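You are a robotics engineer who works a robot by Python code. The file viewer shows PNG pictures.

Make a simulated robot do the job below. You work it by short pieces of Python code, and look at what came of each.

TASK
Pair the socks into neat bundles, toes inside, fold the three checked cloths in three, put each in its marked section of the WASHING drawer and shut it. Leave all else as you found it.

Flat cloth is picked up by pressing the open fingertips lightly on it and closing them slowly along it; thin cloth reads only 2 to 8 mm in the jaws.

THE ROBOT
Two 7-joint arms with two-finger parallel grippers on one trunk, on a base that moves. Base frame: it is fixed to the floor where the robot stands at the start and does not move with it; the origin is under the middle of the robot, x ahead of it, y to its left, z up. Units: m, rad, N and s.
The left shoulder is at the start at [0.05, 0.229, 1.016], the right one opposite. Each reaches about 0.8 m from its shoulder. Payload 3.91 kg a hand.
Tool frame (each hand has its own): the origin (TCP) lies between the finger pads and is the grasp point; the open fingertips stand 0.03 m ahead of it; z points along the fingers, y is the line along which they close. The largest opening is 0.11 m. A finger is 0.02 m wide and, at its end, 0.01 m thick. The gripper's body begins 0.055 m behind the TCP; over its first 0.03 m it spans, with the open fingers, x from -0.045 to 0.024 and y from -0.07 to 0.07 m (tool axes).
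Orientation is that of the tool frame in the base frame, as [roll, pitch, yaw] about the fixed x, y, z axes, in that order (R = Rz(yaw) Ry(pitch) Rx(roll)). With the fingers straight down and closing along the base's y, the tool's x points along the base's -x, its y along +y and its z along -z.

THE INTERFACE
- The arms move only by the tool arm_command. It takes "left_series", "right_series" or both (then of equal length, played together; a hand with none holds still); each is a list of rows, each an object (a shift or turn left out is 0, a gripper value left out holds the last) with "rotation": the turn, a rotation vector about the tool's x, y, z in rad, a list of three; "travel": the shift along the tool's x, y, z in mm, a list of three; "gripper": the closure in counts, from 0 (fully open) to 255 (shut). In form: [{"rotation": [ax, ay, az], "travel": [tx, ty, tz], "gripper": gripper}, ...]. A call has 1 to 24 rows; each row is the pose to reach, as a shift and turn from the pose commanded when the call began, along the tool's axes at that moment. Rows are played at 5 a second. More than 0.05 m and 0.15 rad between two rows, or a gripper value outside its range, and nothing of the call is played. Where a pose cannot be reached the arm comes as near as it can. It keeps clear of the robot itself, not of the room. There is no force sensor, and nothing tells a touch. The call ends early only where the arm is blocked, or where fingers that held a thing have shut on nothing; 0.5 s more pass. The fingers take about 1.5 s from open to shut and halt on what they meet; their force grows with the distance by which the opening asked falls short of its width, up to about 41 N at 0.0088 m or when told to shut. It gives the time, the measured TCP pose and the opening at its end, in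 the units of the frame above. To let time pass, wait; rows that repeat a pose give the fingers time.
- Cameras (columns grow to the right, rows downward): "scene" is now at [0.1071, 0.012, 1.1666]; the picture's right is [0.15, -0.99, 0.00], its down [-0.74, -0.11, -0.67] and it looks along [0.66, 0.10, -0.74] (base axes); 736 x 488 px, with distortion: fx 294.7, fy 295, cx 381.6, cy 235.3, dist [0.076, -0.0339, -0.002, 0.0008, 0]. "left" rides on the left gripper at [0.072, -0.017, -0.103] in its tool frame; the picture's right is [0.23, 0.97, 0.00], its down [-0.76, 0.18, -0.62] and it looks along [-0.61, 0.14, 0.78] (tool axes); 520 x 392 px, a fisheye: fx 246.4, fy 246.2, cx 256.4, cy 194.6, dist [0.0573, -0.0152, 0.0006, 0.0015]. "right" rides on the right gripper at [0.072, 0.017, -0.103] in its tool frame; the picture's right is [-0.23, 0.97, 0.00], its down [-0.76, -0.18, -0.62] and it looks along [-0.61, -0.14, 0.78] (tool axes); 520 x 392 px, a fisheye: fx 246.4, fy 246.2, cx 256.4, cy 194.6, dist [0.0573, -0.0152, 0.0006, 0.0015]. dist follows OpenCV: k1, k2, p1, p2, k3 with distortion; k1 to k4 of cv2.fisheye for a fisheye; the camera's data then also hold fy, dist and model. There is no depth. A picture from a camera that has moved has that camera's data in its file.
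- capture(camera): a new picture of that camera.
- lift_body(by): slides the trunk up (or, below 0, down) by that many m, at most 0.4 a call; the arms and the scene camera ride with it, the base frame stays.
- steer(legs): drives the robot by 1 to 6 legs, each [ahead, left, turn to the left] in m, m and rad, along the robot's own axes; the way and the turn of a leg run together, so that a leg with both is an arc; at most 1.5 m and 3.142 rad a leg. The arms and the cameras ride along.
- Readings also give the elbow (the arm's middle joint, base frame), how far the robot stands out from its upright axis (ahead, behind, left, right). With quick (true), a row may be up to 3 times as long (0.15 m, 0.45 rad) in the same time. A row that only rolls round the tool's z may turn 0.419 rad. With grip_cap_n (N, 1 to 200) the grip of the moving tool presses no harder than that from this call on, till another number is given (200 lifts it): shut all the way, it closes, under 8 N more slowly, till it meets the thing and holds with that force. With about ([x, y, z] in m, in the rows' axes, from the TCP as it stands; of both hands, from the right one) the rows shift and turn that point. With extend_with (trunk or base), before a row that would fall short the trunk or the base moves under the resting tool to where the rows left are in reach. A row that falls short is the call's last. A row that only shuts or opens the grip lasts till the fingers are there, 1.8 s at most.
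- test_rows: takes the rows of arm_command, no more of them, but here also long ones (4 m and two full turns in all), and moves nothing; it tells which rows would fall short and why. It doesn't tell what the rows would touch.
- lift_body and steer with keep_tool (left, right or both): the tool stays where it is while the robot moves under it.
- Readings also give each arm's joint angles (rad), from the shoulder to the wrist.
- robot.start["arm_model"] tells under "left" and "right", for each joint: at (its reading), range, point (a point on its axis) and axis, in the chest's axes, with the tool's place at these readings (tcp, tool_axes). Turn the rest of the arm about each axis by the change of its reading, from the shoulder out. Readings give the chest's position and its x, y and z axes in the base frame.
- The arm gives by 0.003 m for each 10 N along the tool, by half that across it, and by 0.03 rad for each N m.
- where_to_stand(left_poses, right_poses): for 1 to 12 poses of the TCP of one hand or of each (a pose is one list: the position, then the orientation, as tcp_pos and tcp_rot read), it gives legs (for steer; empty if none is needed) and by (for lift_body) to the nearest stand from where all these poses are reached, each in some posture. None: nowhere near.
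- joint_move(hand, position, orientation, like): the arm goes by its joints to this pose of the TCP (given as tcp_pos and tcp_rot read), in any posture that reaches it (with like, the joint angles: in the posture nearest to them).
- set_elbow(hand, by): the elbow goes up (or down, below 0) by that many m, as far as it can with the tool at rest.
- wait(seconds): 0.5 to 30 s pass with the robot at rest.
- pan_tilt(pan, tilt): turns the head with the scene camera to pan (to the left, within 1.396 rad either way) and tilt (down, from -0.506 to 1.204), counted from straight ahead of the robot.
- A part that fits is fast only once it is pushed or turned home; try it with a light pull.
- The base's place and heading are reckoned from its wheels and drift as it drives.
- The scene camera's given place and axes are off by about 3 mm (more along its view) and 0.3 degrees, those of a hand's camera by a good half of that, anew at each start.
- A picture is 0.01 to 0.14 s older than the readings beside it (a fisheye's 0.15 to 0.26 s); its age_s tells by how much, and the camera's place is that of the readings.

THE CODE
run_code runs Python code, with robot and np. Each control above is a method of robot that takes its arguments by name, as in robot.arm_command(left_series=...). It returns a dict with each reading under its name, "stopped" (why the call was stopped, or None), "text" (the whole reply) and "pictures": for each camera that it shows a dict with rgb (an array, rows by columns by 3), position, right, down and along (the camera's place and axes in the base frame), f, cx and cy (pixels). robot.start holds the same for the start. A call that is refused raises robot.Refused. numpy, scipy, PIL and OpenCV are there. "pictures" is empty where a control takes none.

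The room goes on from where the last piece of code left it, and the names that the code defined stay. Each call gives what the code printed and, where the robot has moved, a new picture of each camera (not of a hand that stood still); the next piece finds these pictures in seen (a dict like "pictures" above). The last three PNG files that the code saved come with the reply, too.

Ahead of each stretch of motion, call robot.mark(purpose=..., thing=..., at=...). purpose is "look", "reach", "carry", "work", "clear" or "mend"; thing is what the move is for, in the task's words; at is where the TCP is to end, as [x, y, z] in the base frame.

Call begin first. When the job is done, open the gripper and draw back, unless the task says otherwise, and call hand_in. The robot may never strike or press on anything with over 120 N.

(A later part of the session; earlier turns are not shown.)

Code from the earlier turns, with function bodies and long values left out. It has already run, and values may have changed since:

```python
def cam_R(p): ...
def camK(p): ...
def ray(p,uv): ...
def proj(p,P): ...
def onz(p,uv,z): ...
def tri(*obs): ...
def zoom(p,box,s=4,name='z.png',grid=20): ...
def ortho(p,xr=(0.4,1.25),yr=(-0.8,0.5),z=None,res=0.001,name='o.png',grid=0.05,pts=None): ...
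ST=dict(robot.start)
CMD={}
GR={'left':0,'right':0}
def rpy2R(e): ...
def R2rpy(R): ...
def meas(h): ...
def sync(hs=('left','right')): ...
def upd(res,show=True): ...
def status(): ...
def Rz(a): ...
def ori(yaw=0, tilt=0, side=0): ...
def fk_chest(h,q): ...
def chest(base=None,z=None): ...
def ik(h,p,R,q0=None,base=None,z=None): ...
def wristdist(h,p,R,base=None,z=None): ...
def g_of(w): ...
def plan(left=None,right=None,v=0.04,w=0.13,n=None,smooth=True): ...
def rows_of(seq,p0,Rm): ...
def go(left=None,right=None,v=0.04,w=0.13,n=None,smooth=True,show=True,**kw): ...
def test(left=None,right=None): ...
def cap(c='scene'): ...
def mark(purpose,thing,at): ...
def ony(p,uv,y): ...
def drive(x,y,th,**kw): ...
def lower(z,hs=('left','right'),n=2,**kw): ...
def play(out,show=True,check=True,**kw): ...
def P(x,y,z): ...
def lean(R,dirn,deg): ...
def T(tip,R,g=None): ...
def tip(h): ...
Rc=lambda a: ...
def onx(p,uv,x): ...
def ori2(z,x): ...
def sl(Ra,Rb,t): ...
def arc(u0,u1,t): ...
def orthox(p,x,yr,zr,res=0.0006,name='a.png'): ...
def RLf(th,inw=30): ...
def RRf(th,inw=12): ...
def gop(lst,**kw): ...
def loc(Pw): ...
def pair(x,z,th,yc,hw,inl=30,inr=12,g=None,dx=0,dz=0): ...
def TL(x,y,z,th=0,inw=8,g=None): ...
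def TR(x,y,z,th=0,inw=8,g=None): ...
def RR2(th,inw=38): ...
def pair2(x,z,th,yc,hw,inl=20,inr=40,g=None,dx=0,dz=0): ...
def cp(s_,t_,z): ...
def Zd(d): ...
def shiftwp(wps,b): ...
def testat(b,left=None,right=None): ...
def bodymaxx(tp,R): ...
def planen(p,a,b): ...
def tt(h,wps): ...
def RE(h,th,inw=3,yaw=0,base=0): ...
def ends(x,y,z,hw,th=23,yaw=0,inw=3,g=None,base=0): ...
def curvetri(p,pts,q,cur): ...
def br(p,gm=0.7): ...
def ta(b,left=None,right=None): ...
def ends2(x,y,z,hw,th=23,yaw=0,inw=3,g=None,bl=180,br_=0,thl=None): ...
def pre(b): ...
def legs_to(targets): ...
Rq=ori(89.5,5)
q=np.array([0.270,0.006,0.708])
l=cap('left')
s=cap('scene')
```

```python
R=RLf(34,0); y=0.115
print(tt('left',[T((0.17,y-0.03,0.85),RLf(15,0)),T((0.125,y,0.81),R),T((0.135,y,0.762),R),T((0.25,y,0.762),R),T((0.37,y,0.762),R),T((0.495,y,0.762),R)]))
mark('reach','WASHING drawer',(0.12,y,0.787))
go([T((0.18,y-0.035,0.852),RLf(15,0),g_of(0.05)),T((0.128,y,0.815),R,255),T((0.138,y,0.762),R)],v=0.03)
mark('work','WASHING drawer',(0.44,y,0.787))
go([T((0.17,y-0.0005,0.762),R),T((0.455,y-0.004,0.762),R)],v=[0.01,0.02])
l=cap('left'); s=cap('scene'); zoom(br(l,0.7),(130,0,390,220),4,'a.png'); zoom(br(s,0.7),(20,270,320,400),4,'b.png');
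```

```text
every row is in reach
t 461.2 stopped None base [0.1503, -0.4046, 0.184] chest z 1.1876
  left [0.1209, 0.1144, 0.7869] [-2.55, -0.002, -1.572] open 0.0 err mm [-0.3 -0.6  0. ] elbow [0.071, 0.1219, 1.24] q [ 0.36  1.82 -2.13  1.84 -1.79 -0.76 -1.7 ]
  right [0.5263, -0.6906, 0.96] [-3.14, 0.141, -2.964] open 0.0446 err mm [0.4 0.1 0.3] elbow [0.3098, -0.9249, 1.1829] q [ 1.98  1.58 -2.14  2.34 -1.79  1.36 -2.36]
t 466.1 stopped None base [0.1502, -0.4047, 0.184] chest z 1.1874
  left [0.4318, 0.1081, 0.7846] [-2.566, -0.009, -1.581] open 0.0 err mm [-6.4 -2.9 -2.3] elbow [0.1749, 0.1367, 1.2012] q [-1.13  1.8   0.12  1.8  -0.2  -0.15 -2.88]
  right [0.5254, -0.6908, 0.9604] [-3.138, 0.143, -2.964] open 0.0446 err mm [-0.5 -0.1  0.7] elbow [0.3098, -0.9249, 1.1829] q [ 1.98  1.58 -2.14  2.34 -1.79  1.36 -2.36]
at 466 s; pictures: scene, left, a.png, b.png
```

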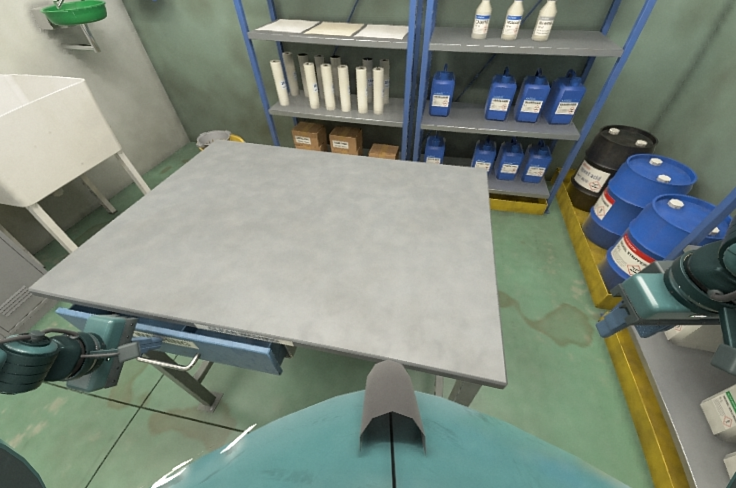

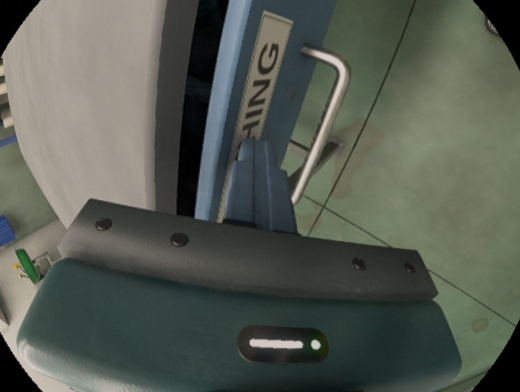

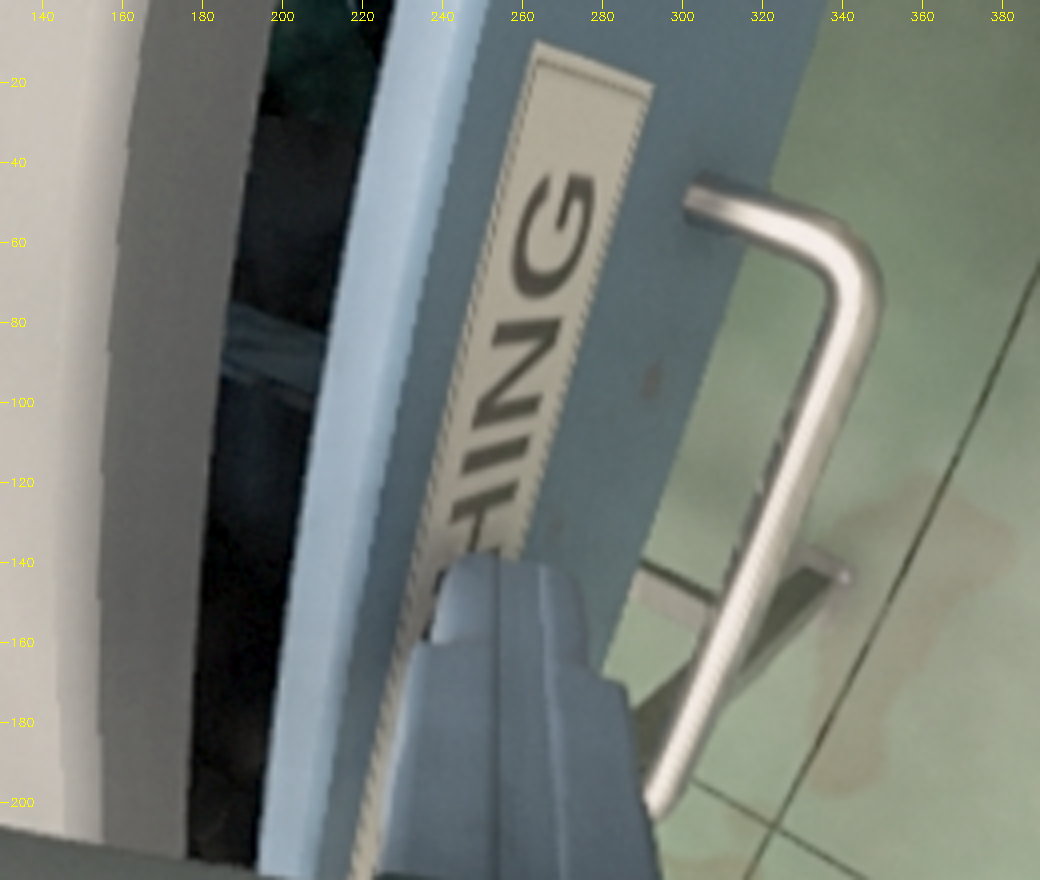

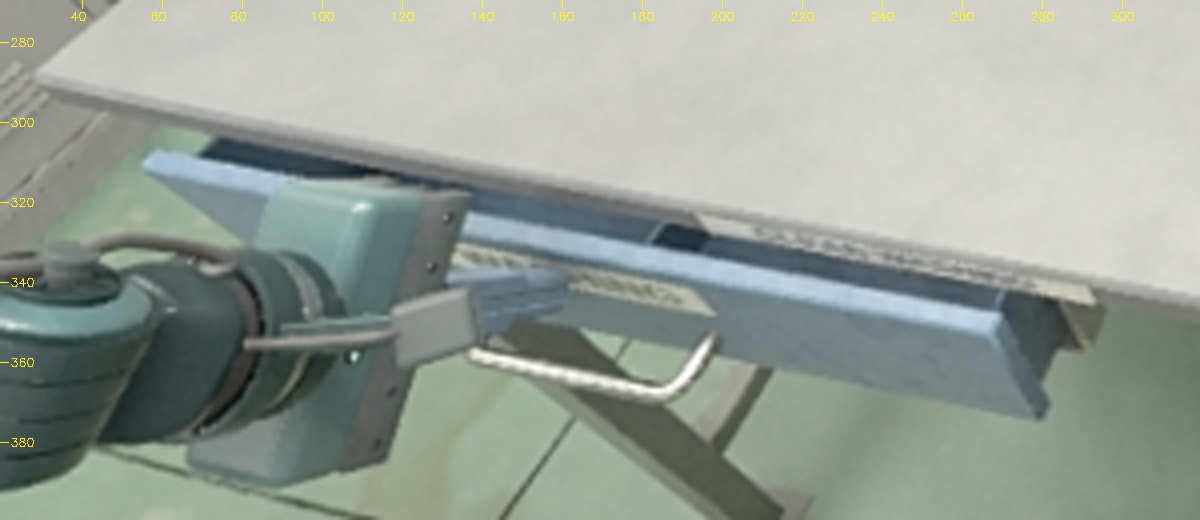

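```python
print(tt('left',[T((0.475,0.110,0.762),R),T((0.495,0.110,0.762),R)]))
mark('work','WASHING drawer',(0.465,0.11,0.787))
go([T((0.480,0.110,0.762),R)],v=0.007)
l=cap('left'); s=cap('scene'); zoom(br(l,0.7),(130,0,390,220),4,'a.png'); zoom(br(s,0.7),(20,270,320,400),4,'b.png');
```

```text
left hand would fall short: row 2 (row 2: joint 1 at its end (1 is at the shoulder); short by 0.02 m and 0.0 rad; another posture of the arm reaches the last pose
Traceback (most recent call last):
  File "code198", line 3, in <module>
    go([T((0.480,0.110,0.762),R)],v=0.007)
    ~~^^^^^^^^^^^^^^^^^^^^^^^^^^^^^^^^^^^^
  File "code6", line 52, in go
    return play(plan(left,right,v,w,n,smooth),show,**kw)
  File "code18", line 9, in play
    if 'every row is in reach' not in t['text']: raise RuntimeError('not played: '+t['text'])
                                                 ^^^^^^^^^^^^^^^^^^^^^^^^^^^^^^^^^^^^^^^^^^^^
RuntimeError: not played: left hand would fall short: row 4 (row 4: joint 1 at its end (1 is at the shoulder); short by 0.005 m and 0.0 rad; another posture of the arm reaches the last pose; with extend_with the robot looks for a place from which the rows are in reach)
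at 467 s; pictures: scene
```

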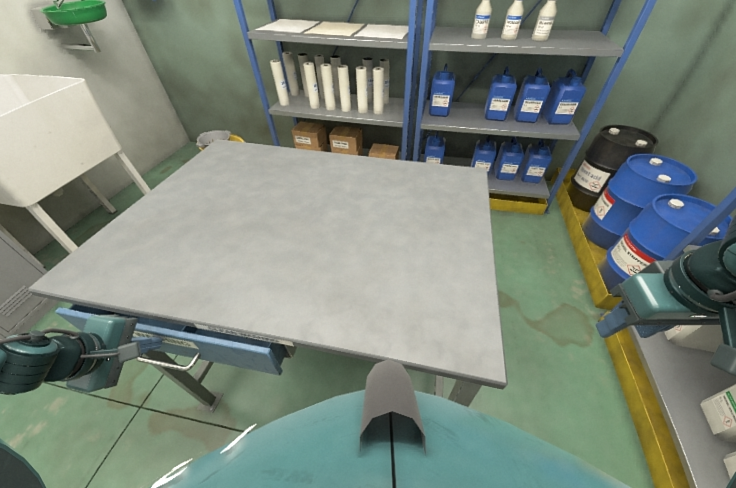

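```python
for th,inw,dy in ((40,0,0),(45,0,0),(34,0,15),(40,0,15),(40,-8,0),(40,8,0),(42,0,30)):
    R2=lean(lean(ori(90+dy),(0,-1),inw),(1,0),th)
    print(th,inw,dy,tt('left',[T((0.455+0.007*k,0.110,0.762),sl(R,R2,min(1,k/3))) for k in range(1,7)])[:140])
```

```text
40 0 0 left hand would fall short: row 2, 3, 4, 5, 6 (row 2: joint 1 at its end (1 is at the shoulder); short by 0.004 m and 0.017 rad; another pos
45 0 0 left hand would fall short: row 1, 2, 3, 4, 5, 6 (row 1: joint 1 at its end (1 is at the shoulder); short by 0.004 m and 0.035 rad; another 
34 0 15 left hand would fall short: row 4, 5, 6 (row 4: joint 1 at its end (1 is at the shoulder); short by 0.007 m and 0.0 rad; another posture of 
40 0 15 left hand would fall short: row 3, 4, 5, 6 (row 3: joint 1 at its end (1 is at the shoulder); short by 0.008 m and 0.105 rad; another postur
40 -8 0 left hand would fall short: row 2, 3, 4, 5, 6 (row 2: joint 1 at its end (1 is at the shoulder); short by 0.005 m and 0.052 rad; another pos
40 8 0 left hand would fall short: row 1, 2, 3, 4, 5, 6 (row 1: joint 1 at its end (1 is at the shoulder); short by 0.003 m and 0.035 rad; another 
42 0 30 left hand would fall short: row 2, 3, 4, 5, 6 (row 2: joint 1 at its end (1 is at the shoulder); short by 0.004 m and 0.087 rad; another pos
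at 467 s; pictures: scene
```

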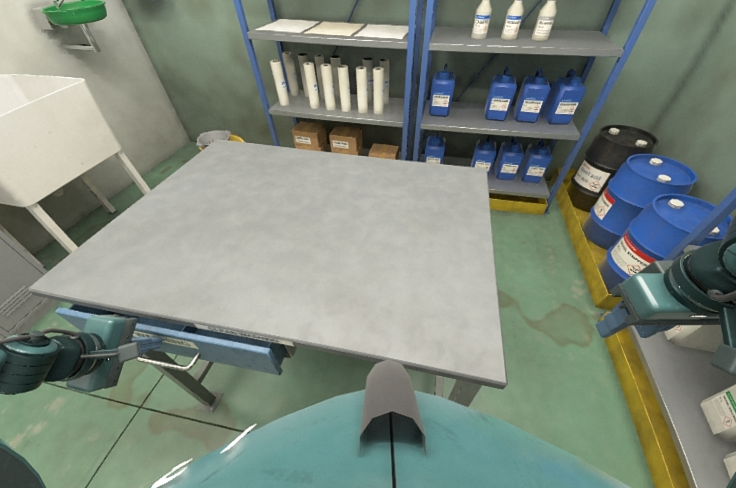

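```python
am=robot.start['arm_model']['left']; print([j['range'] for j in am['joints']] if 'joints' in am else am)
for th,inw,dy,dz in ((28,0,0,0),(28,0,15,0),(28,0,30,0),(30,-10,15,0),(30,10,15,0),(32,0,35,0),(28,-15,0,0)):
    R2=lean(lean(ori(90+dy),(0,-1),inw),(1,0),th)
    print(th,inw,dy,tt('left',[T((0.455+0.007*k,0.110,0.762+dz),sl(R,R2,min(1,k/5))) for k in range(1,7)])[:140])
```

```text
{'at': [1.8963, 0.91211, -1.69367, 1.65318, -1.35612, 1.69245, -2.39442], 'range': [[-1.15192, 2.96706], [-0.40143, 2.56563], [-2.56563, 2.56563], [0.03491, 2.51327], [-2.86234, 2.86234], [-2.00713, 2.00713], [-3.00197, 3.00197]], 'point': [[0.05, 0.1646, 0.0], [0.05, 0.229, 0.0], [0.1039, 0.3025, 0.0182], [0.2454, 0.462, 0.0634], [0.3286, 0.4124, 0.0789], [0.478, 0.2756, 0.103], [0.4777, 0.2755, 0.048]], 'axis': [[0.0, -1.0, 0.0], [-0.3199, 0.0, 0.9475], [-0.5799, -0.7908, -0.1958], [0.2256, 0.075, -0.9713], [-0.7324, 0.6705, -0.1183], [0.6757, 0.7372, -0.0055], [0.0059, 0.002, 1.0]], 'slides': [False, False, False, False, False, False, False], 'tcp': [0.4769, 0.2752, -0.087], 'tool_axes': [[-1.0, -0.0053, 0.006], [-0.0053, 1.0, -0.002], [-0.0059, -0.002, -1.0]]}
28 0 0 left hand would fall short: row 6 (row 6: joint 1 at its end (1 is at the shoulder); short by 0.008 m and 0.0 rad; another posture of the ar
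28 0 15 left hand would fall short: row 6 (row 6: joint 1 at its end (1 is at the shoulder); short by 0.008 m and 0.0 rad; another posture of the ar
28 0 30 left hand would fall short: row 6 (row 6: joint 1 at its end (1 is at the shoulder); short by 0.008 m and 0.0 rad; another posture of the ar
30 -10 15 left hand would fall short: row 3, 4, 5, 6 (row 3: joint 1 at its end (1 is at the shoulder); short by 0.004 m and 0.035 rad; another postur
30 10 15 left hand would fall short: row 4, 5, 6 (row 4: joint 1 at its end (1 is at the shoulder); short by 0.008 m and 0.07 rad; another posture of
32 0 35 left hand would fall short: row 4, 5, 6 (row 4: joint 1 at its end (1 is at the shoulder); short by 0.004 m and 0.07 rad; another posture of
28 -15 0 left hand would fall short: row 3, 4, 5, 6 (row 3: joint 1 at its end (1 is at the shoulder); short by 0.005 m and 0.035 rad; another postur
at 467 s; pictures: scene
```

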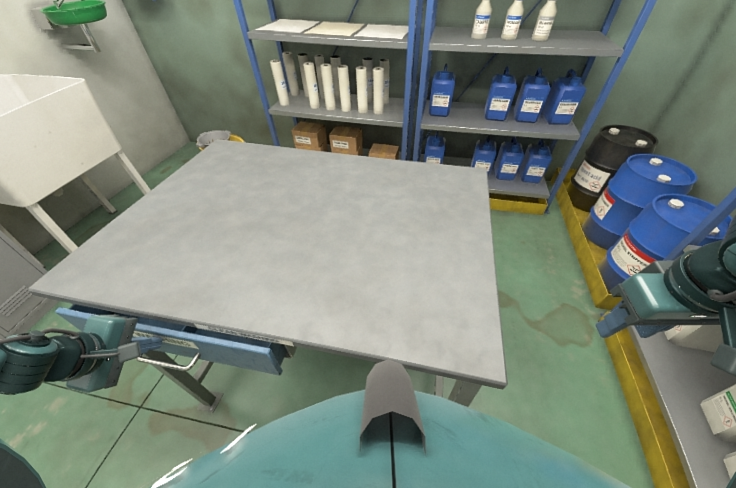

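```python
import inspect
status()
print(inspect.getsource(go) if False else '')
print(CMD, GR)
print(tip('left'))
```

```text
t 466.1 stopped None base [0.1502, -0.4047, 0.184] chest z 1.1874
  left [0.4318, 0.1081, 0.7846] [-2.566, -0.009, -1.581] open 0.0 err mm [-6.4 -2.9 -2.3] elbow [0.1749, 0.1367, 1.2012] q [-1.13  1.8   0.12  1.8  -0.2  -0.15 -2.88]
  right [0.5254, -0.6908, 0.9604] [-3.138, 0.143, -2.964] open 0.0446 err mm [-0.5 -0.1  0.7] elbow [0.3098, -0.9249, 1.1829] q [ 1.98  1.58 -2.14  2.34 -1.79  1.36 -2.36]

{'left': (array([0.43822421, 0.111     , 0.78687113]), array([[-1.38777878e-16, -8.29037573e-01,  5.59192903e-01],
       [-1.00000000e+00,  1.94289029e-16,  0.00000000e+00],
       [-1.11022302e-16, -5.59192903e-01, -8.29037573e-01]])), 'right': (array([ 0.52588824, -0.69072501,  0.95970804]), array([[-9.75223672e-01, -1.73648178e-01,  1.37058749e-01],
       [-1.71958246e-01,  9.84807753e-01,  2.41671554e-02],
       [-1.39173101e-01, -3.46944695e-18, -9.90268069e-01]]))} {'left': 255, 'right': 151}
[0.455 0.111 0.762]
at 467 s; pictures: none, as the robot has not moved
```

```python
s=cap('scene'); l=cap('left')
from PIL import Image
Image.fromarray(s['rgb']).resize((1472,976),Image.LANCZOS).save('s.png')
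Image.fromarray(l['rgb']).resize((1040,784),Image.LANCZOS).save('l.png')
```

```text
at 467 s; pictures: s.png, l.png
```

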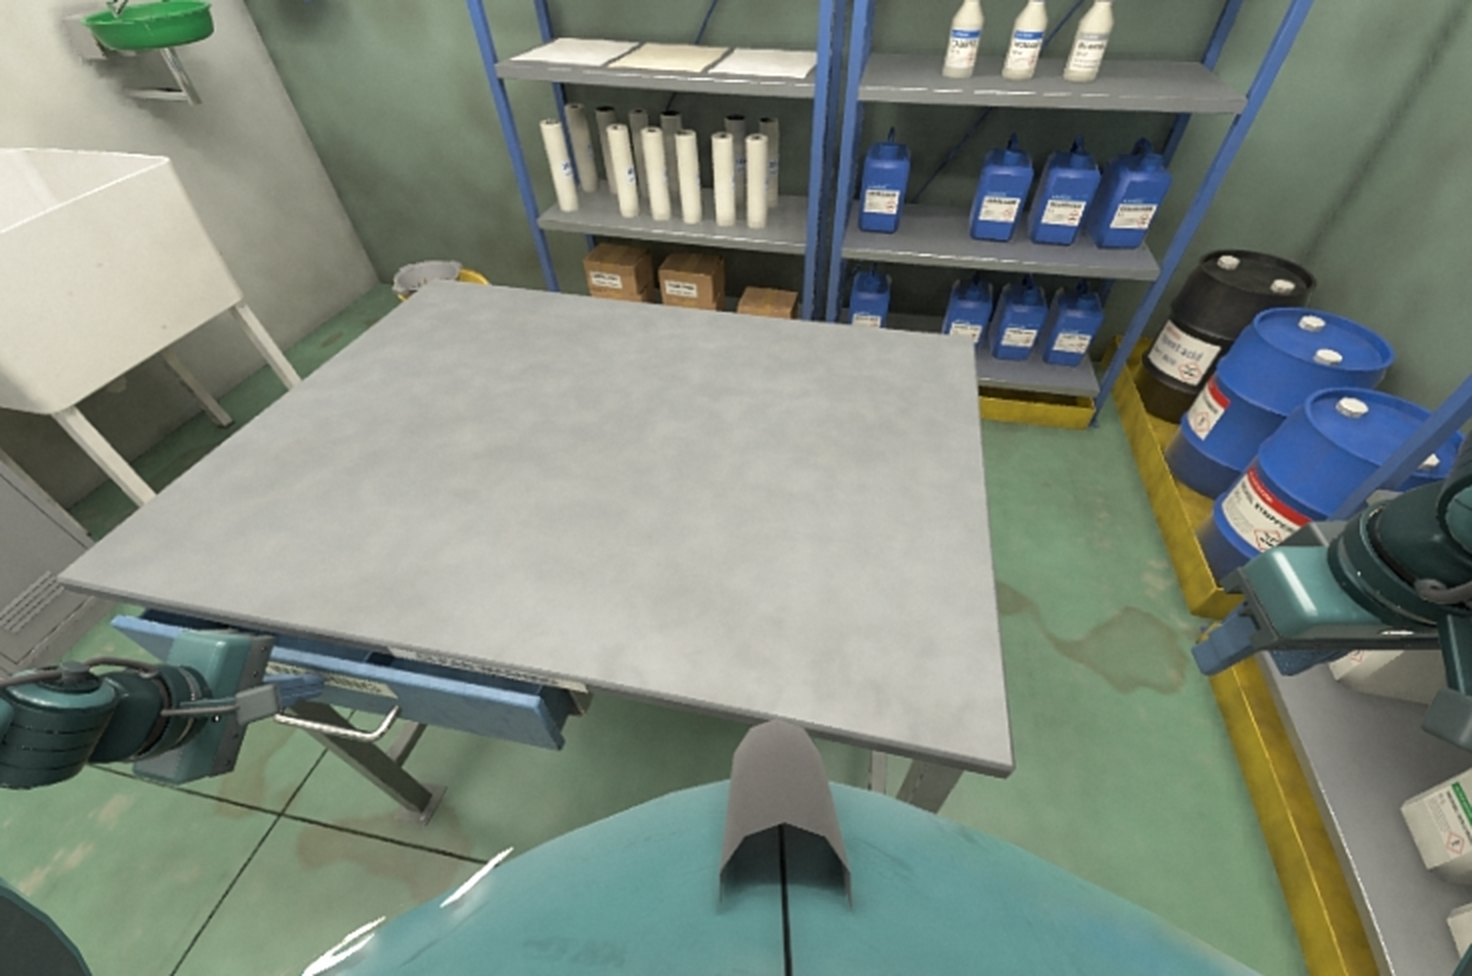

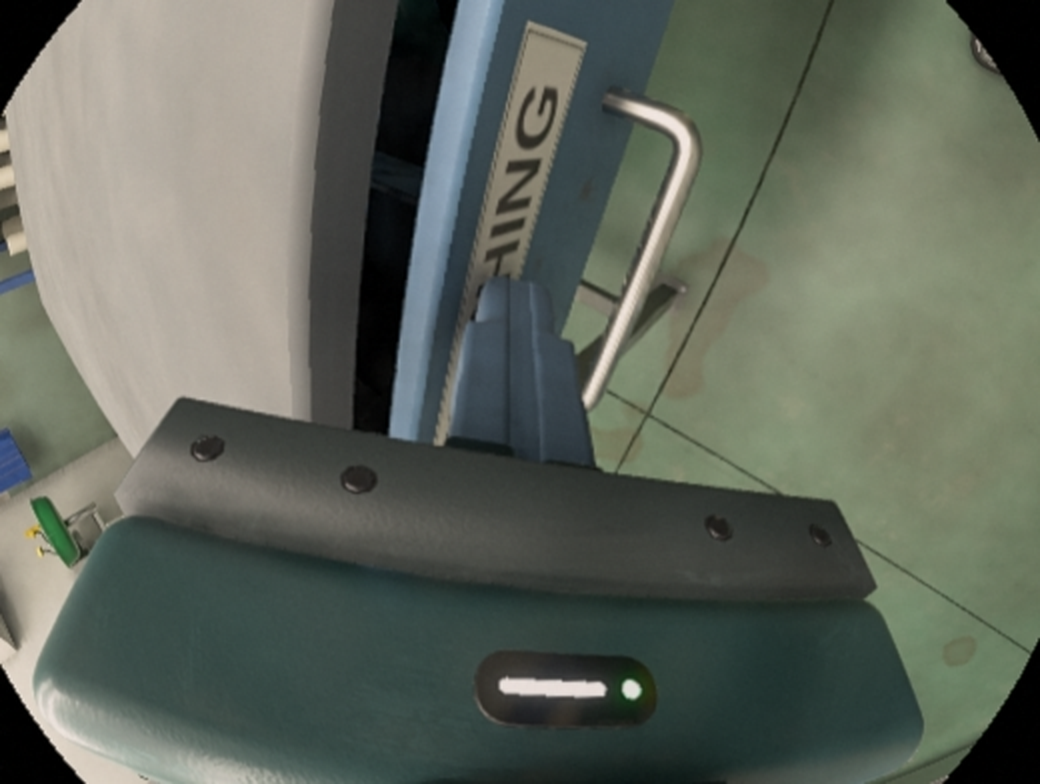

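```python
for th,z in [(34,0.762),(31,0.756),(30,0.754),(28,0.75)]:
    for x in (0.482,0.49,0.495):
        print(th,z,x,tt('left',[T([x,0.111,z],RLf(th,0))])[:260].replace('\n',' '))
```

```text
34 0.762 0.482 left hand would fall short: row 1 (row 1: joint 1 at its end (1 is at the shoulder); short by 0.007 m and 0.0 rad; another posture of the arm reaches the last pose
34 0.762 0.49 left hand would fall short: row 1 (row 1: joint 1 at its end (1 is at the shoulder); short by 0.019 m and 0.0 rad; another posture of the arm reaches the last pose
34 0.762 0.495 left hand would fall short: row 1 (row 1: joint 1 at its end (1 is at the shoulder); short by 0.02 m and 0.0 rad; another posture of the arm reaches the last pose
31 0.756 0.482 left hand would fall short: row 1 (row 1: joint 1 at its end (1 is at the shoulder); short by 0.016 m and 0.035 rad; another posture of the arm reaches the last pose
31 0.756 0.49 left hand would fall short: row 1 (row 1: joint 1 at its end (1 is at the shoulder); short by 0.023 m and 0.035 rad; another posture of the arm reaches the last pose
31 0.756 0.495 left hand would fall short: row 1 (row 1: joint 1 at its end (1 is at the shoulder); short by 0.027 m and 0.035 rad; another posture of the arm reaches the last pose
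30 0.754 0.482 left hand would fall short: row 1 (row 1: joint 1 at its end (1 is at the shoulder); short by 0.017 m and 0.035 rad; another posture of the arm reaches the last pose
30 0.754 0.49 left hand would fall short: row 1 (row 1: joint 1 at its end (1 is at the shoulder); short by 0.022 m and 0.035 rad; another posture of the arm reaches the last pose
30 0.754 0.495 left hand would fall short: row 1 (row 1: joint 1 at its end (1 is at the shoulder); short by 0.029 m and 0.052 rad; another posture of the arm reaches the last pose
28 0.75 0.482 left hand would fall short: row 1 (row 1: joint 1 at its end (1 is at the shoulder); short by 0.02 m and 0.07 rad; another posture of the arm reaches the last pose
28 0.75 0.49 left hand would fall short: row 1 (row 1: joint 1 at its end (1 is at the shoulder); short by 0.027 m and 0.07 rad; another posture of the arm reaches the last pose
28 0.75 0.495 left hand would fall short: row 1 (row 1: joint 1 at its end (1 is at the shoulder); short by 0.032 m and 0.07 rad; another posture of the arm reaches the last pose
at 467 s; pictures: scene
```

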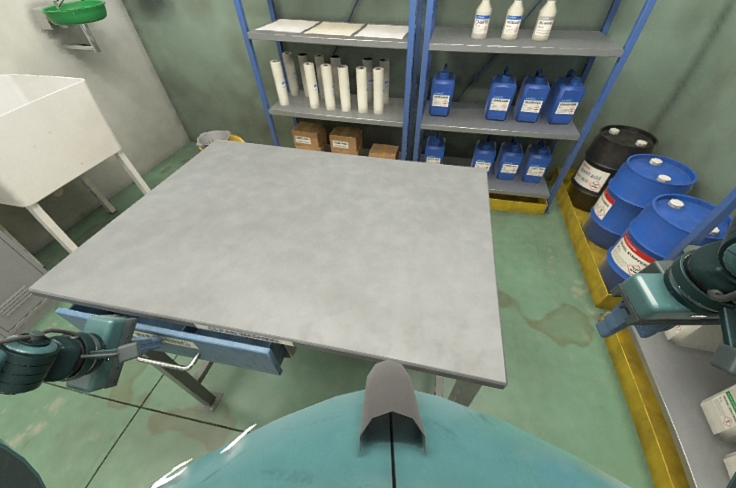

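```python
R34=RLf(34,0)
def seq(x1,z1,Rb,n=5,y1=0.111):
    return [T([0.455+(x1-0.455)*k/n,0.111+(y1-0.111)*k/n,0.762+(z1-0.762)*k/n],sl(R34,Rb,k/n)) for k in range(1,n+1)]
for th,z in [(34,0.762),(30,0.762),(28,0.762),(28,0.75),(40,0.762),(45,0.762)]:
    for x in (0.482,0.492):
        print(th,z,x,tt('left',seq(x,z,RLf(th,0)))[:200].replace('\n',' '))
print(robot.start['arm_model']['left'])
print({k:v for k,v in ST.items() if k not in('text','pictures')})
```

```text
34 0.762 0.482 left hand would fall short: row 5 (row 5: joint 1 at its end (1 is at the shoulder); short by 0.006 m and 0.017 rad; another posture of the arm reaches the last pose
34 0.762 0.492 left hand would fall short: row 4, 5 (row 4: joint 1 at its end (1 is at the shoulder); short by 0.008 m and 0.017 rad; another posture of the arm reaches the last pose
30 0.762 0.482 every row is in reach
30 0.762 0.492 left hand would fall short: row 5 (row 5: joint 1 at its end (1 is at the shoulder); short by 0.009 m and 0.017 rad; another posture of the arm reaches the last pose
28 0.762 0.482 every row is in reach
28 0.762 0.492 left hand would fall short: row 5 (row 5: joint 1 at its end (1 is at the shoulder); short by 0.008 m and 0.017 rad; another posture of the arm reaches the last pose
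28 0.75 0.482 left hand would fall short: row 3, 4, 5 (row 3: joint 1 at its end (1 is at the shoulder); short by 0.006 m and 0.017 rad; another posture of the arm reaches the last pose
28 0.75 0.492 left hand would fall short: row 3, 4, 5 (row 3: joint 1 at its end (1 is at the shoulder); short by 0.009 m and 0.017 rad; another posture of the arm reaches the last pose
40 0.762 0.482 left hand would fall short: row 3, 4, 5 (row 3: joint 1 at its end (1 is at the shoulder); short by 0.004 m and 0.017 rad; another posture of the arm reaches the last pose
40 0.762 0.492 left hand would fall short: row 3, 4, 5 (row 3: joint 1 at its end (1 is at the shoulder); short by 0.007 m and 0.017 rad; another posture of the arm reaches the last pose
45 0.762 0.482 left hand would fall short: row 3, 4, 5 (row 3: joint 1 at its end (1 is at the shoulder); short by 0.006 m and 0.052 rad; another posture of the arm reaches the last pose
45 0.762 0.492 left hand would fall short: row 2, 3, 4, 5 (row 2: joint 1 at its end (1 is at the shoulder); short by 0.005 m and 0.035 rad; another posture of the arm reaches the last pose
{'at': [1.8963, 0.91211, -1.69367, 1.65318, -1.35612, 1.69245, -2.39442], 'range': [[-1.15192, 2.96706], [-0.40143, 2.56563], [-2.56563, 2.56563], [0.03491, 2.51327], [-2.86234, 2.86234], [-2.00713, 2.00713], [-3.00197, 3.00197]], 'point': [[0.05, 0.1646, 0.0], [0.05, 0.229, 0.0], [0.1039, 0.3025, 0.0182], [0.2454, 0.462, 0.0634], [0.3286, 0.4124, 0.0789], [0.478, 0.2756, 0.103], [0.4777, 0.2755, 0.048]], 'axis': [[0.0, -1.0, 0.0], [-0.3199, 0.0, 0.9475], [-0.5799, -0.7908, -0.1958], [0.2256, 0.075, -0.9713], [-0.7324, 0.6705, -0.1183], [0.6757, 0.7372, -0.0055], [0.0059, 0.002, 1.0]], 'slides': [False, False, False, False, False, False, False], 'tcp': [0.4769, 0.2752,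 -0.087], 'tool_axes': [[-1.0, -0.0053, 0.006], [-0.0053, 1.0, -0.002], [-0.0059, -0.002, -1.0]]}
{'stopped': None, 'clock': 466.1, 'left_tcp_pos': [0.4318, 0.1081, 0.7846], 'left_tcp_rot': [-2.566, -0.009, -1.581], 'left_opening': 0.0, 'left_joint angles': [-1.133, 1.801, 0.12, 1.796, -0.197, -0.148, -2.875], 'left_elbow': [0.1749, 0.1367, 1.2012], 'right_tcp_pos': [0.5254, -0.6908, 0.9604], 'right_tcp_rot': [-3.138, 0.143, -2.964], 'right_opening': 0.0446, 'right_joint angles': [1.983, 1.585, -2.14, 2.344, -1.787, 1.365, -2.356], 'right_elbow': [0.3098, -0.9249, 1.1829], 'trunk travel left (down, up)': [-0.407, 0.096], 'robot x, y, heading': [0.1502, -0.4047, 0.184], 'stands out': [0.4, 0.3, 0.59, 0.6], 'chest position': [0.147, -0.4065, 1.1874], 'chest axes': [[0.9836, 0.1802, 0.0012], [-0.1802, 0.9836, -0.0002], [-0.0012, 0.0, 1.0]], 'head pan, tilt': [-0.002, 0.782], 'arm_model': {'left': {'at': [1.8963, 0.91211, -1.69367, 1.65318, -1.35612, 1.69245, -2.39442], 'range': [[-1.15192, 2.96706], [-0.40143, 2.56563], [-2.56563, 2.56563], [0.03491, 2.51327], [-2.86234, 2.86234], [-2.00713, 2.00713], [-3.00197, 3.00197]], 'point': [[0.05, 0.1646, 0.0], [0.05, 0.229, 0.0], [0.1039, 0.3025, 0.0182], [0.2454, 0.462, 0.0634], [0.3286, 0.4124, 0.0789], [0.478, 0.2756, 0.103], [0.4777, 0.2755, 0.048]], 'axis': [[0.0, -1.0, 0.0], [-0.3199, 0.0, 0.9475], [-0.5799, -0.7908, -0.1958], [0.2256, 0.075, -0.9713], [-0.7324, 0.6705, -0.1183], [0.6757, 0.7372, -0.0055], [0.0059, 0.002, 1.0]], 'slides': [False, False, False, False, False, False, False], 'tcp': [0.4769, 0.2752, -0.087], 'tool_axes': [[-1.0, -0.0053, 0.006], [-0.0053, 1.0, -0.002], [-0.0059, -0.002, -1.0]]}, 'right': {'at': [1.61478, 0.68365, -1.47393, 1.77797, -1.50273, 1.68581, -2.0375], 'range': [[-1.15192, 2.96706], [-0.40143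, 2.56563], [-2.56563, 2.56563], [0.03491, 2.51327], [-2.86234, 2.86234], [-2.00713, 2.00713], [-3.00197, 3.00197]], 'point': [[0.05, -0.1646, 0.0], [0.05, -0.229, 0.0], [0.122, -0.2877, 0.0032], [0.3026, -0.4094, 0.013], [0.3636, -0.3336, 0.0252], [0.4557, -0.153, 0.0486], [0.4552, -0.1528, -0.0064]], 'axis': [[0.0, -1.0, 0.0], [0.0439, 0.0, -0.999], [0.7745, -0.6316, 0.0341], [-0.1048, -0.075, 0.9917], [0.4512, 0.8851, 0.1146], [-0.8914, 0.4532, 0.0087], [-0.0078, 0.0039, -1.0]], 'slides': [False, False, False, False, False, False, False], 'tcp': [0.4542, -0.1523, -0.1414], 'tool_axes': [[-1.0, 0.0037, 0.0078], [0.0037, 1.0, 0.0039], [-0.0078, 0.0039, -1.0]]}}, "left joints allow a turn about the tool's z of": [1.222, -6.109], "right joints allow a turn about the tool's z of": [5.236, -0.524], 'left hand out of reach, approached as far as the arm can': 'row 17 (row 17: joint 2 at its end (1 is at the shoulder); short by 0.028 m and 0.0 rad)', 'stopped in leg 1': 'the robot was blocked; the commanded pose is now the measured one', 'stopped in row 2 (left hand)': 'the held thing left the tool; the commanded pose is now the measured one'}
at 467 s; pictures: scene
```

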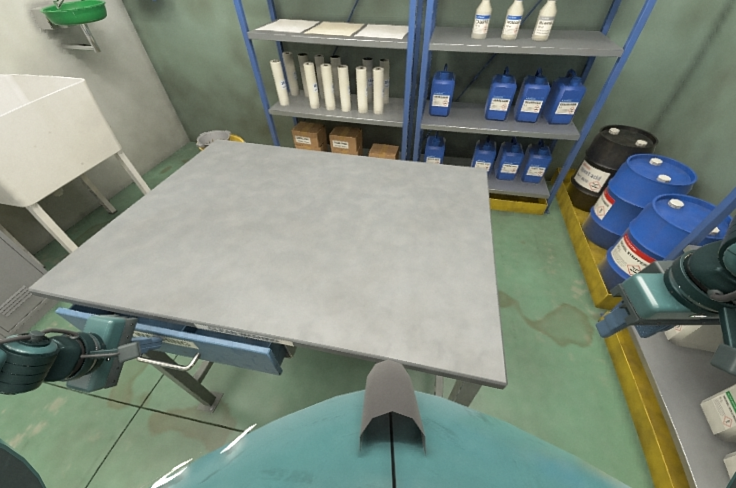

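```python
from scipy.spatial.transform import Rotation as Rot
from scipy.optimize import least_squares
M=robot.start['arm_model']['left']
def fkL(q):
    Tm=np.eye(4); pts=[]
    for i in range(7):
        a=np.array(M['axis'][i]);a/=np.linalg.norm(a);p=np.array(M['point'][i])
        pts.append((Tm@np.r_[p,1])[:3])
        Rr=Rot.from_rotvec(a*(q[i]-M['at'][i])).as_matrix()
        A=np.eye(4);A[:3,:3]=Rr;A[:3,3]=p-Rr@p
        Tm=Tm@A
    return (Tm@np.r_[M['tcp'],1])[:3], Tm[:3,:3]@np.array(M['tool_axes']).T, pts
Cp=np.array(ST['chest position']);Ca=np.array(ST['chest axes']).T
q0=np.array(ST['left_joint angles'])
p,Rr,pts=fkL(q0);print(Cp+Ca@p,Cp+Ca@pts[3])
def ik(tipp,Rt,ez,qi,dz=0):
    tcp=np.array(tipp)-0.03*Rt[:,2]
    def f(q):
        p,Rr,pts=fkL(q);c=Cp+[0,0,dz]
        return np.r_[(c+Ca@p-tcp)*10,Rot.from_matrix((Ca@Rr).T@Rt).as_rotvec(),((c+Ca@pts[3])[2]-ez)*10]
    r_=least_squares(f,qi);return r_.x,np.abs(r_.fun).max(),Cp+[0,0,dz]+Ca@fkL(r_.x)[2][3]
for dz in (0,-0.06):
  for x in (0.45,0.47,0.49):
    qi=q0.copy()
    for ez in (1.2,1.22,1.24,1.26):
        qi,e,el=ik([x,0.111,0.762],R34,ez+dz,qi,dz);print(dz,x,ez,np.round(qi,2),round(e,3),np.round(el,3))
```

```text
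[0.43161115 0.10780905 0.78439065] [0.17397537 0.13751334 1.20046163]
0 0.45 1.2 [-1.12  1.79  0.11  1.8  -0.25 -0.16 -2.83] 0.0 [0.171 0.138 1.2  ]
0 0.45 1.22 [-1.1   1.94 -0.03  1.8  -0.78 -0.24 -2.17] 0.0 [0.209 0.132 1.22 ]
0 0.45 1.24 [-1.15  2.18 -0.18  1.8  -1.03 -0.44 -1.71] 0.0 [0.272 0.111 1.24 ]
0 0.45 1.26 [-1.17  2.36 -0.29  1.82 -1.04 -0.52 -1.53] 0.057 [0.318 0.083 1.254]
0 0.47 1.2 [-1.22  1.85  0.22  1.76 -0.22 -0.16 -2.81] 0.0 [0.191 0.136 1.2  ]
0 0.47 1.22 [-1.16  2.    0.04  1.76 -0.78 -0.24 -2.11] 0.0 [0.228 0.128 1.22 ]
0 0.47 1.24 [-1.19  2.25 -0.15  1.76 -1.03 -0.44 -1.63] 0.0 [0.293 0.101 1.24 ]
0 0.47 1.26 [-1.19  2.41 -0.26  1.78 -1.03 -0.5  -1.47] 0.063 [0.331 0.075 1.254]
0 0.49 1.2 [-1.28  1.91  0.28  1.72 -0.2  -0.15 -2.77] 0.0 [0.21  0.133 1.2  ]
0 0.49 1.22 [-1.21  2.06  0.09  1.72 -0.8  -0.23 -2.03] 0.0 [0.247 0.123 1.22 ]
0 0.49 1.24 [-1.23  2.33 -0.15  1.72 -1.04 -0.46 -1.52] 0.0 [0.317 0.087 1.24 ]
0 0.49 1.26 [-1.21  2.45 -0.24  1.74 -1.03 -0.48 -1.42] 0.071 [0.343 0.066 1.253]
-0.06 0.45 1.2 [ 0.51  1.67 -1.23  1.94  1.02 -0.31 -4.23] 0.0 [0.1   0.133 1.14 ]
-0.06 0.45 1.22 [-0.12  1.72 -0.67  1.94  0.87 -0.23 -4.01] 0.0 [0.119 0.135 1.16 ]
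-0.06 0.45 1.24 [-0.41  1.81 -0.47  1.94  0.52 -0.16 -3.59] 0.0 [0.142 0.134 1.18 ]
-0.06 0.45 1.26 [-0.57  1.92 -0.39  1.94 -0.23 -0.14 -2.75] 0.0 [0.17  0.129 1.2  ]
-0.06 0.47 1.2 [-0.23  1.66 -0.48  1.9   1.03 -0.31 -4.19] 0.0 [0.12  0.136 1.14 ]
-0.06 0.47 1.22 [-0.5   1.74 -0.28  1.9   0.89 -0.23 -3.99] 0.0 [0.139 0.136 1.16 ]
-0.06 0.47 1.24 [-0.62  1.84 -0.24  1.9   0.55 -0.16 -3.57] 0.0 [0.162 0.134 1.18 ]
-0.06 0.47 1.26 [-0.71  1.96 -0.25  1.9  -0.21 -0.13 -2.71] 0.0 [0.19  0.128 1.2  ]
-0.06 0.49 1.2 [-0.8   1.69  0.09  1.85  1.05 -0.31 -4.17] 0.0 [0.14  0.138 1.14 ]
-0.06 0.49 1.22 [-0.77  1.78 -0.01  1.85  0.93 -0.23 -3.97] 0.0 [0.159 0.137 1.16 ]
-0.06 0.49 1.24 [-0.79  1.89 -0.07  1.85  0.6  -0.15 -3.56] 0.0 [0.181 0.133 1.18 ]
-0.06 0.49 1.26 [-0.82  2.   -0.13  1.85 -0.21 -0.12 -2.65] 0.0 [0.209 0.125 1.2  ]
at 467 s; pictures: none, as the robot has not moved
```

```python
mark('work','WASHING drawer',[0.465,0.111,0.787])
res=robot.lift_body(by=-0.06,keep_tool='left')
upd(res,True)
print(res['text'][:600])
print(tip('left'))
print(tt('left',seq(0.495,0.760,R34)))
```

```text
t 468.4 stopped None base [0.1502, -0.4046, 0.184] chest z 1.1278
  left [0.4322, 0.1094, 0.7858] [-2.565, -0.007, -1.576] open 0.0 err mm [-6.  -1.6 -1.1] elbow [0.172, 0.129, 1.2009] q [-0.58  1.92 -0.38  1.94 -0.13 -0.12 -2.84]
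  right [0.5262, -0.6903, 0.9006] [-3.138, 0.141, -2.962] open 0.0446 err mm [  0.3   0.4 -59.1] elbow [0.31, -0.9251, 1.1229] q [ 2.03  1.58 -2.19  2.34 -1.79  1.36 -2.36]
clock: 468.4
left_tcp_pos: [0.4322, 0.1094, 0.7858]
left_tcp_rot: [-2.565, -0.007, -1.576]
left_opening: 0.0
left_joint angles: [-0.583, 1.923, -0.379, 1.936, -0.129, -0.124, -2.841]
left_elbow: [0.172, 0.129, 1.2009]
right_tcp_pos: [0.5262, -0.6903, 0.9006]
right_tcp_rot: [-3.138, 0.141, -2.962]
right_opening: 0.0446
right_joint angles: [2.033, 1.585, -2.189, 2.342, -1.787, 1.365, -2.356]
right_elbow: [0.31, -0.9251, 1.1229]
trunk travel left (down, up): [-0.347, 0.156]
robot x, y, heading: [0.1502, -0.4046, 0.184]
stands out: [0.4, 0.3, 0.59, 0.6]
chest position: [0.1474, -0.4066, 1.1278]
ch
[0.455 0.111 0.762]
every row is in reach
at 468 s; pictures: scene, right
```

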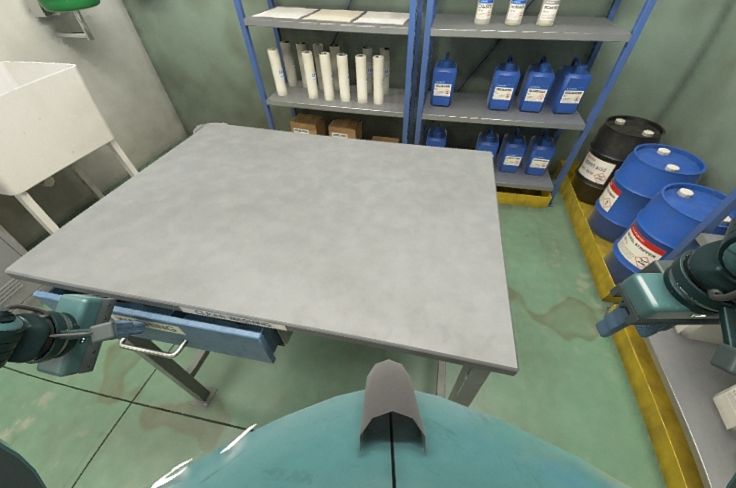

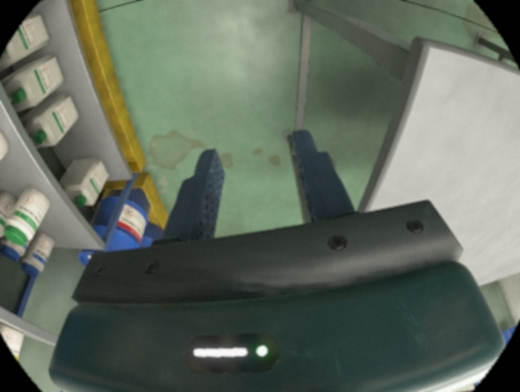

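```python
CMD['right']=(CMD['right'][0]+np.array([0,0,-0.06]),CMD['right'][1])
mark('work','WASHING drawer',[0.465,0.111,0.785])
go([T([0.482,0.111,0.760],R34)],None,v=0.008)
l=cap('left'); s=cap('scene')
Image.fromarray(l['rgb']).resize((1040,784),Image.LANCZOS).save('l.png')
zoom(s,(0,260,330,400),4,'z.png')
```

```text
NOTE stopped in row 4 (left hand): the arm was blocked; the commanded pose is now the measured one 
t 469.9 stopped stopped in row 4 (left hand): the arm was blocked; the commanded pose is now the measured one base [0.1453, -0.4075, 0.177] chest z 1.1271
  left [0.4568, 0.1088, 0.7857] [-2.564, -0.007, -1.579] open 0.0 err mm [-8.4 -2.2  0.8] elbow [0.198, 0.1261, 1.202] q [-0.74  1.98 -0.22  1.89 -0.2  -0.12 -2.7 ]
  right [0.5263, -0.6903, 0.8998] [-3.14, 0.142, -2.964] open 0.0446 err mm [0.4 0.4 0.1] elbow [0.3101, -0.9248, 1.122] q [ 2.03  1.58 -2.19  2.34 -1.78  1.36 -2.36]
Traceback (most recent call last):
  File "code207", line 3, in <module>
    go([T([0.482,0.111,0.760],R34)],None,v=0.008)
    ~~^^^^^^^^^^^^^^^^^^^^^^^^^^^^^^^^^^^^^^^^^^^
  File "code6", line 52, in go
    return play(plan(left,right,v,w,n,smooth),show,**kw)
  File "code18", line 20, in play
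    status(); sync(out.keys()); raise RuntimeError('move ended early')
                                ^^^^^^^^^^^^^^^^^^^^^^^^^^^^^^^^^^^^^^
RuntimeError: move ended early
at 470 s; pictures: scene, left
```

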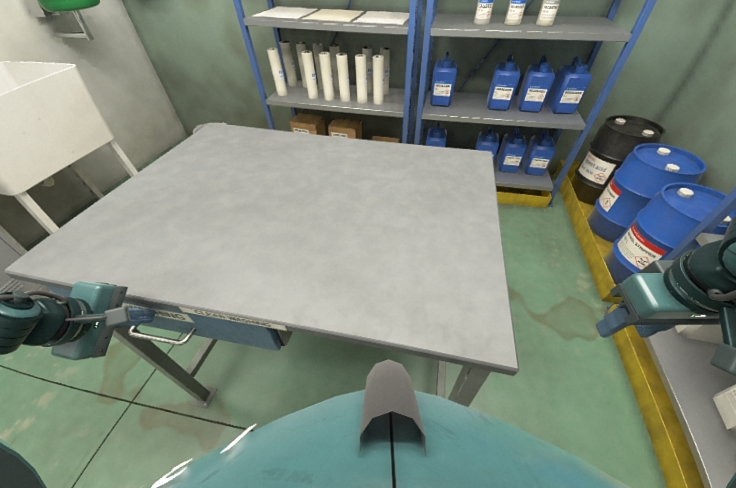

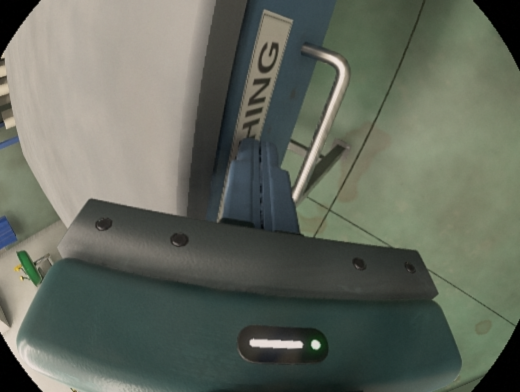

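```python
l=cap('left'); s=cap('scene')
status()
zoom(l,(150,0,390,240),4,'l.png')
zoom(s,(0,260,330,400),4,'z.png')
```

```text
t 469.9 stopped stopped in row 4 (left hand): the arm was blocked; the commanded pose is now the measured one base [0.1453, -0.4075, 0.177] chest z 1.1271
  left [0.4568, 0.1088, 0.7857] [-2.564, -0.007, -1.579] open 0.0 err mm [0. 0. 0.] elbow [0.198, 0.1261, 1.202] q [-0.74  1.98 -0.22  1.89 -0.2  -0.12 -2.7 ]
  right [0.5263, -0.6903, 0.8998] [-3.14, 0.142, -2.964] open 0.0446 err mm [0.4 0.4 0.1] elbow [0.3101, -0.9248, 1.122] q [ 2.03  1.58 -2.19  2.34 -1.78  1.36 -2.36]
at 470 s; pictures: l.png, z.png
```

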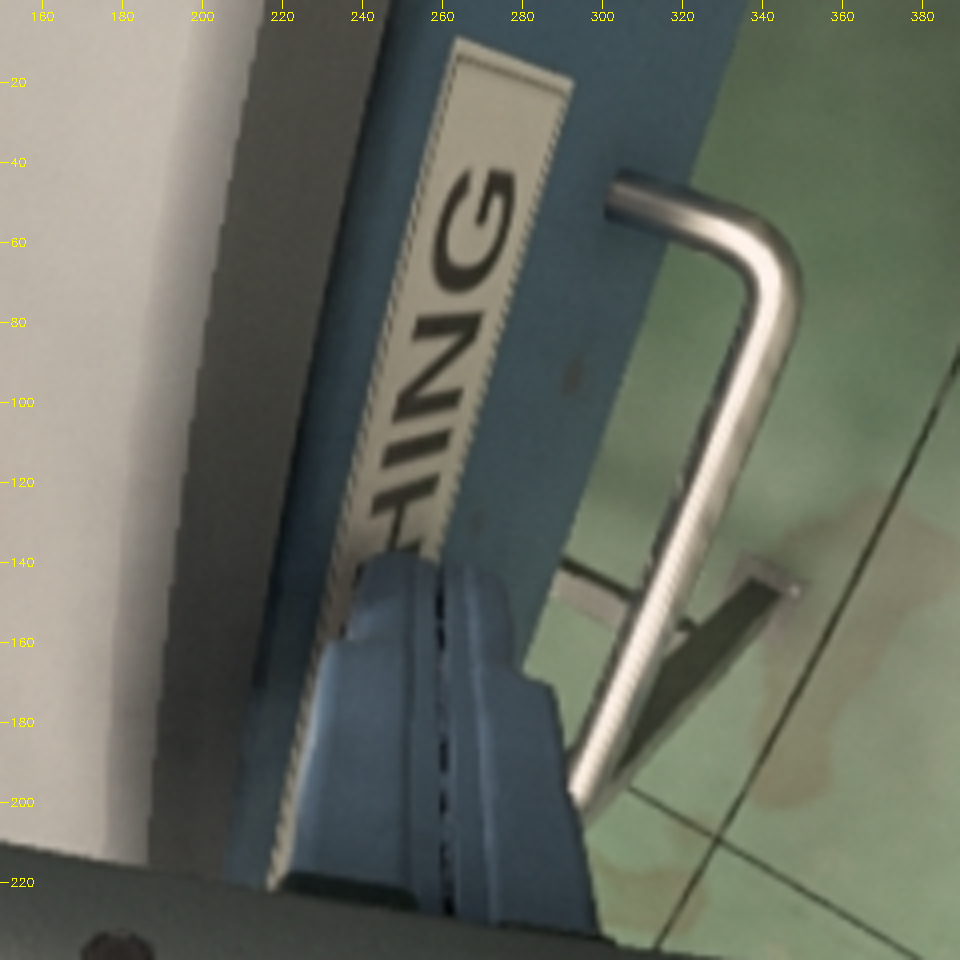

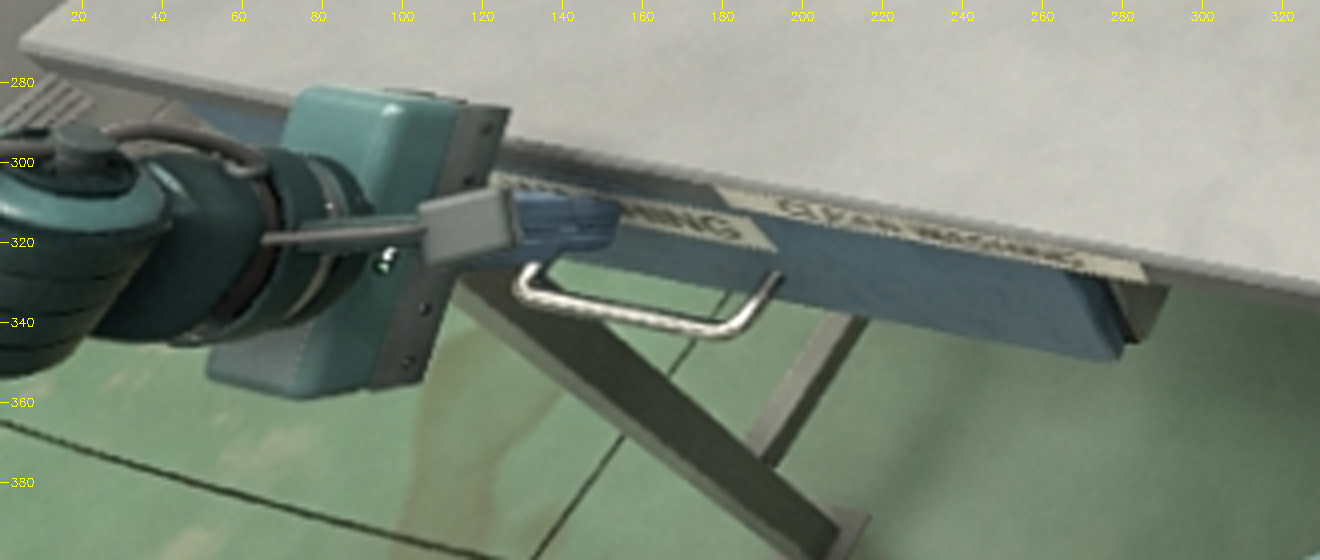

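```python
s0=robot.start['pictures']['scene']
print({k:v for k,v in s0.items() if k!='rgb'})
print({k:v for k,v in s.items() if k!='rgb'})
zoom(s0,(150,260,560,488),3,'s0.png')
zoom(s,(240,310,310,365),14,'z.png',grid=5)
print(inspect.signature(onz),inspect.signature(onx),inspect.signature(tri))
```

```text
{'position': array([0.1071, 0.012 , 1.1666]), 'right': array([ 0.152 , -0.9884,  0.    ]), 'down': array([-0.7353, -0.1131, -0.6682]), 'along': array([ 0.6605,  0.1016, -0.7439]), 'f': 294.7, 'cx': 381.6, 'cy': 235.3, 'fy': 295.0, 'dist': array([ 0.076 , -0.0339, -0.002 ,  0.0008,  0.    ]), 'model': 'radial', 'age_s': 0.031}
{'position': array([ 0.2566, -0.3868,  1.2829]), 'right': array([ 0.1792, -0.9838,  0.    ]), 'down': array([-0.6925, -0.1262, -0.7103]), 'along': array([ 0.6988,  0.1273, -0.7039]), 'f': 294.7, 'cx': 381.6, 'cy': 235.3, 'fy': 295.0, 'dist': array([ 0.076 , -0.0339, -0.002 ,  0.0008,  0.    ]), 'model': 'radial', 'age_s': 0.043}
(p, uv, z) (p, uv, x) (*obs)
at 470 s; pictures: s0.png, z.png
```

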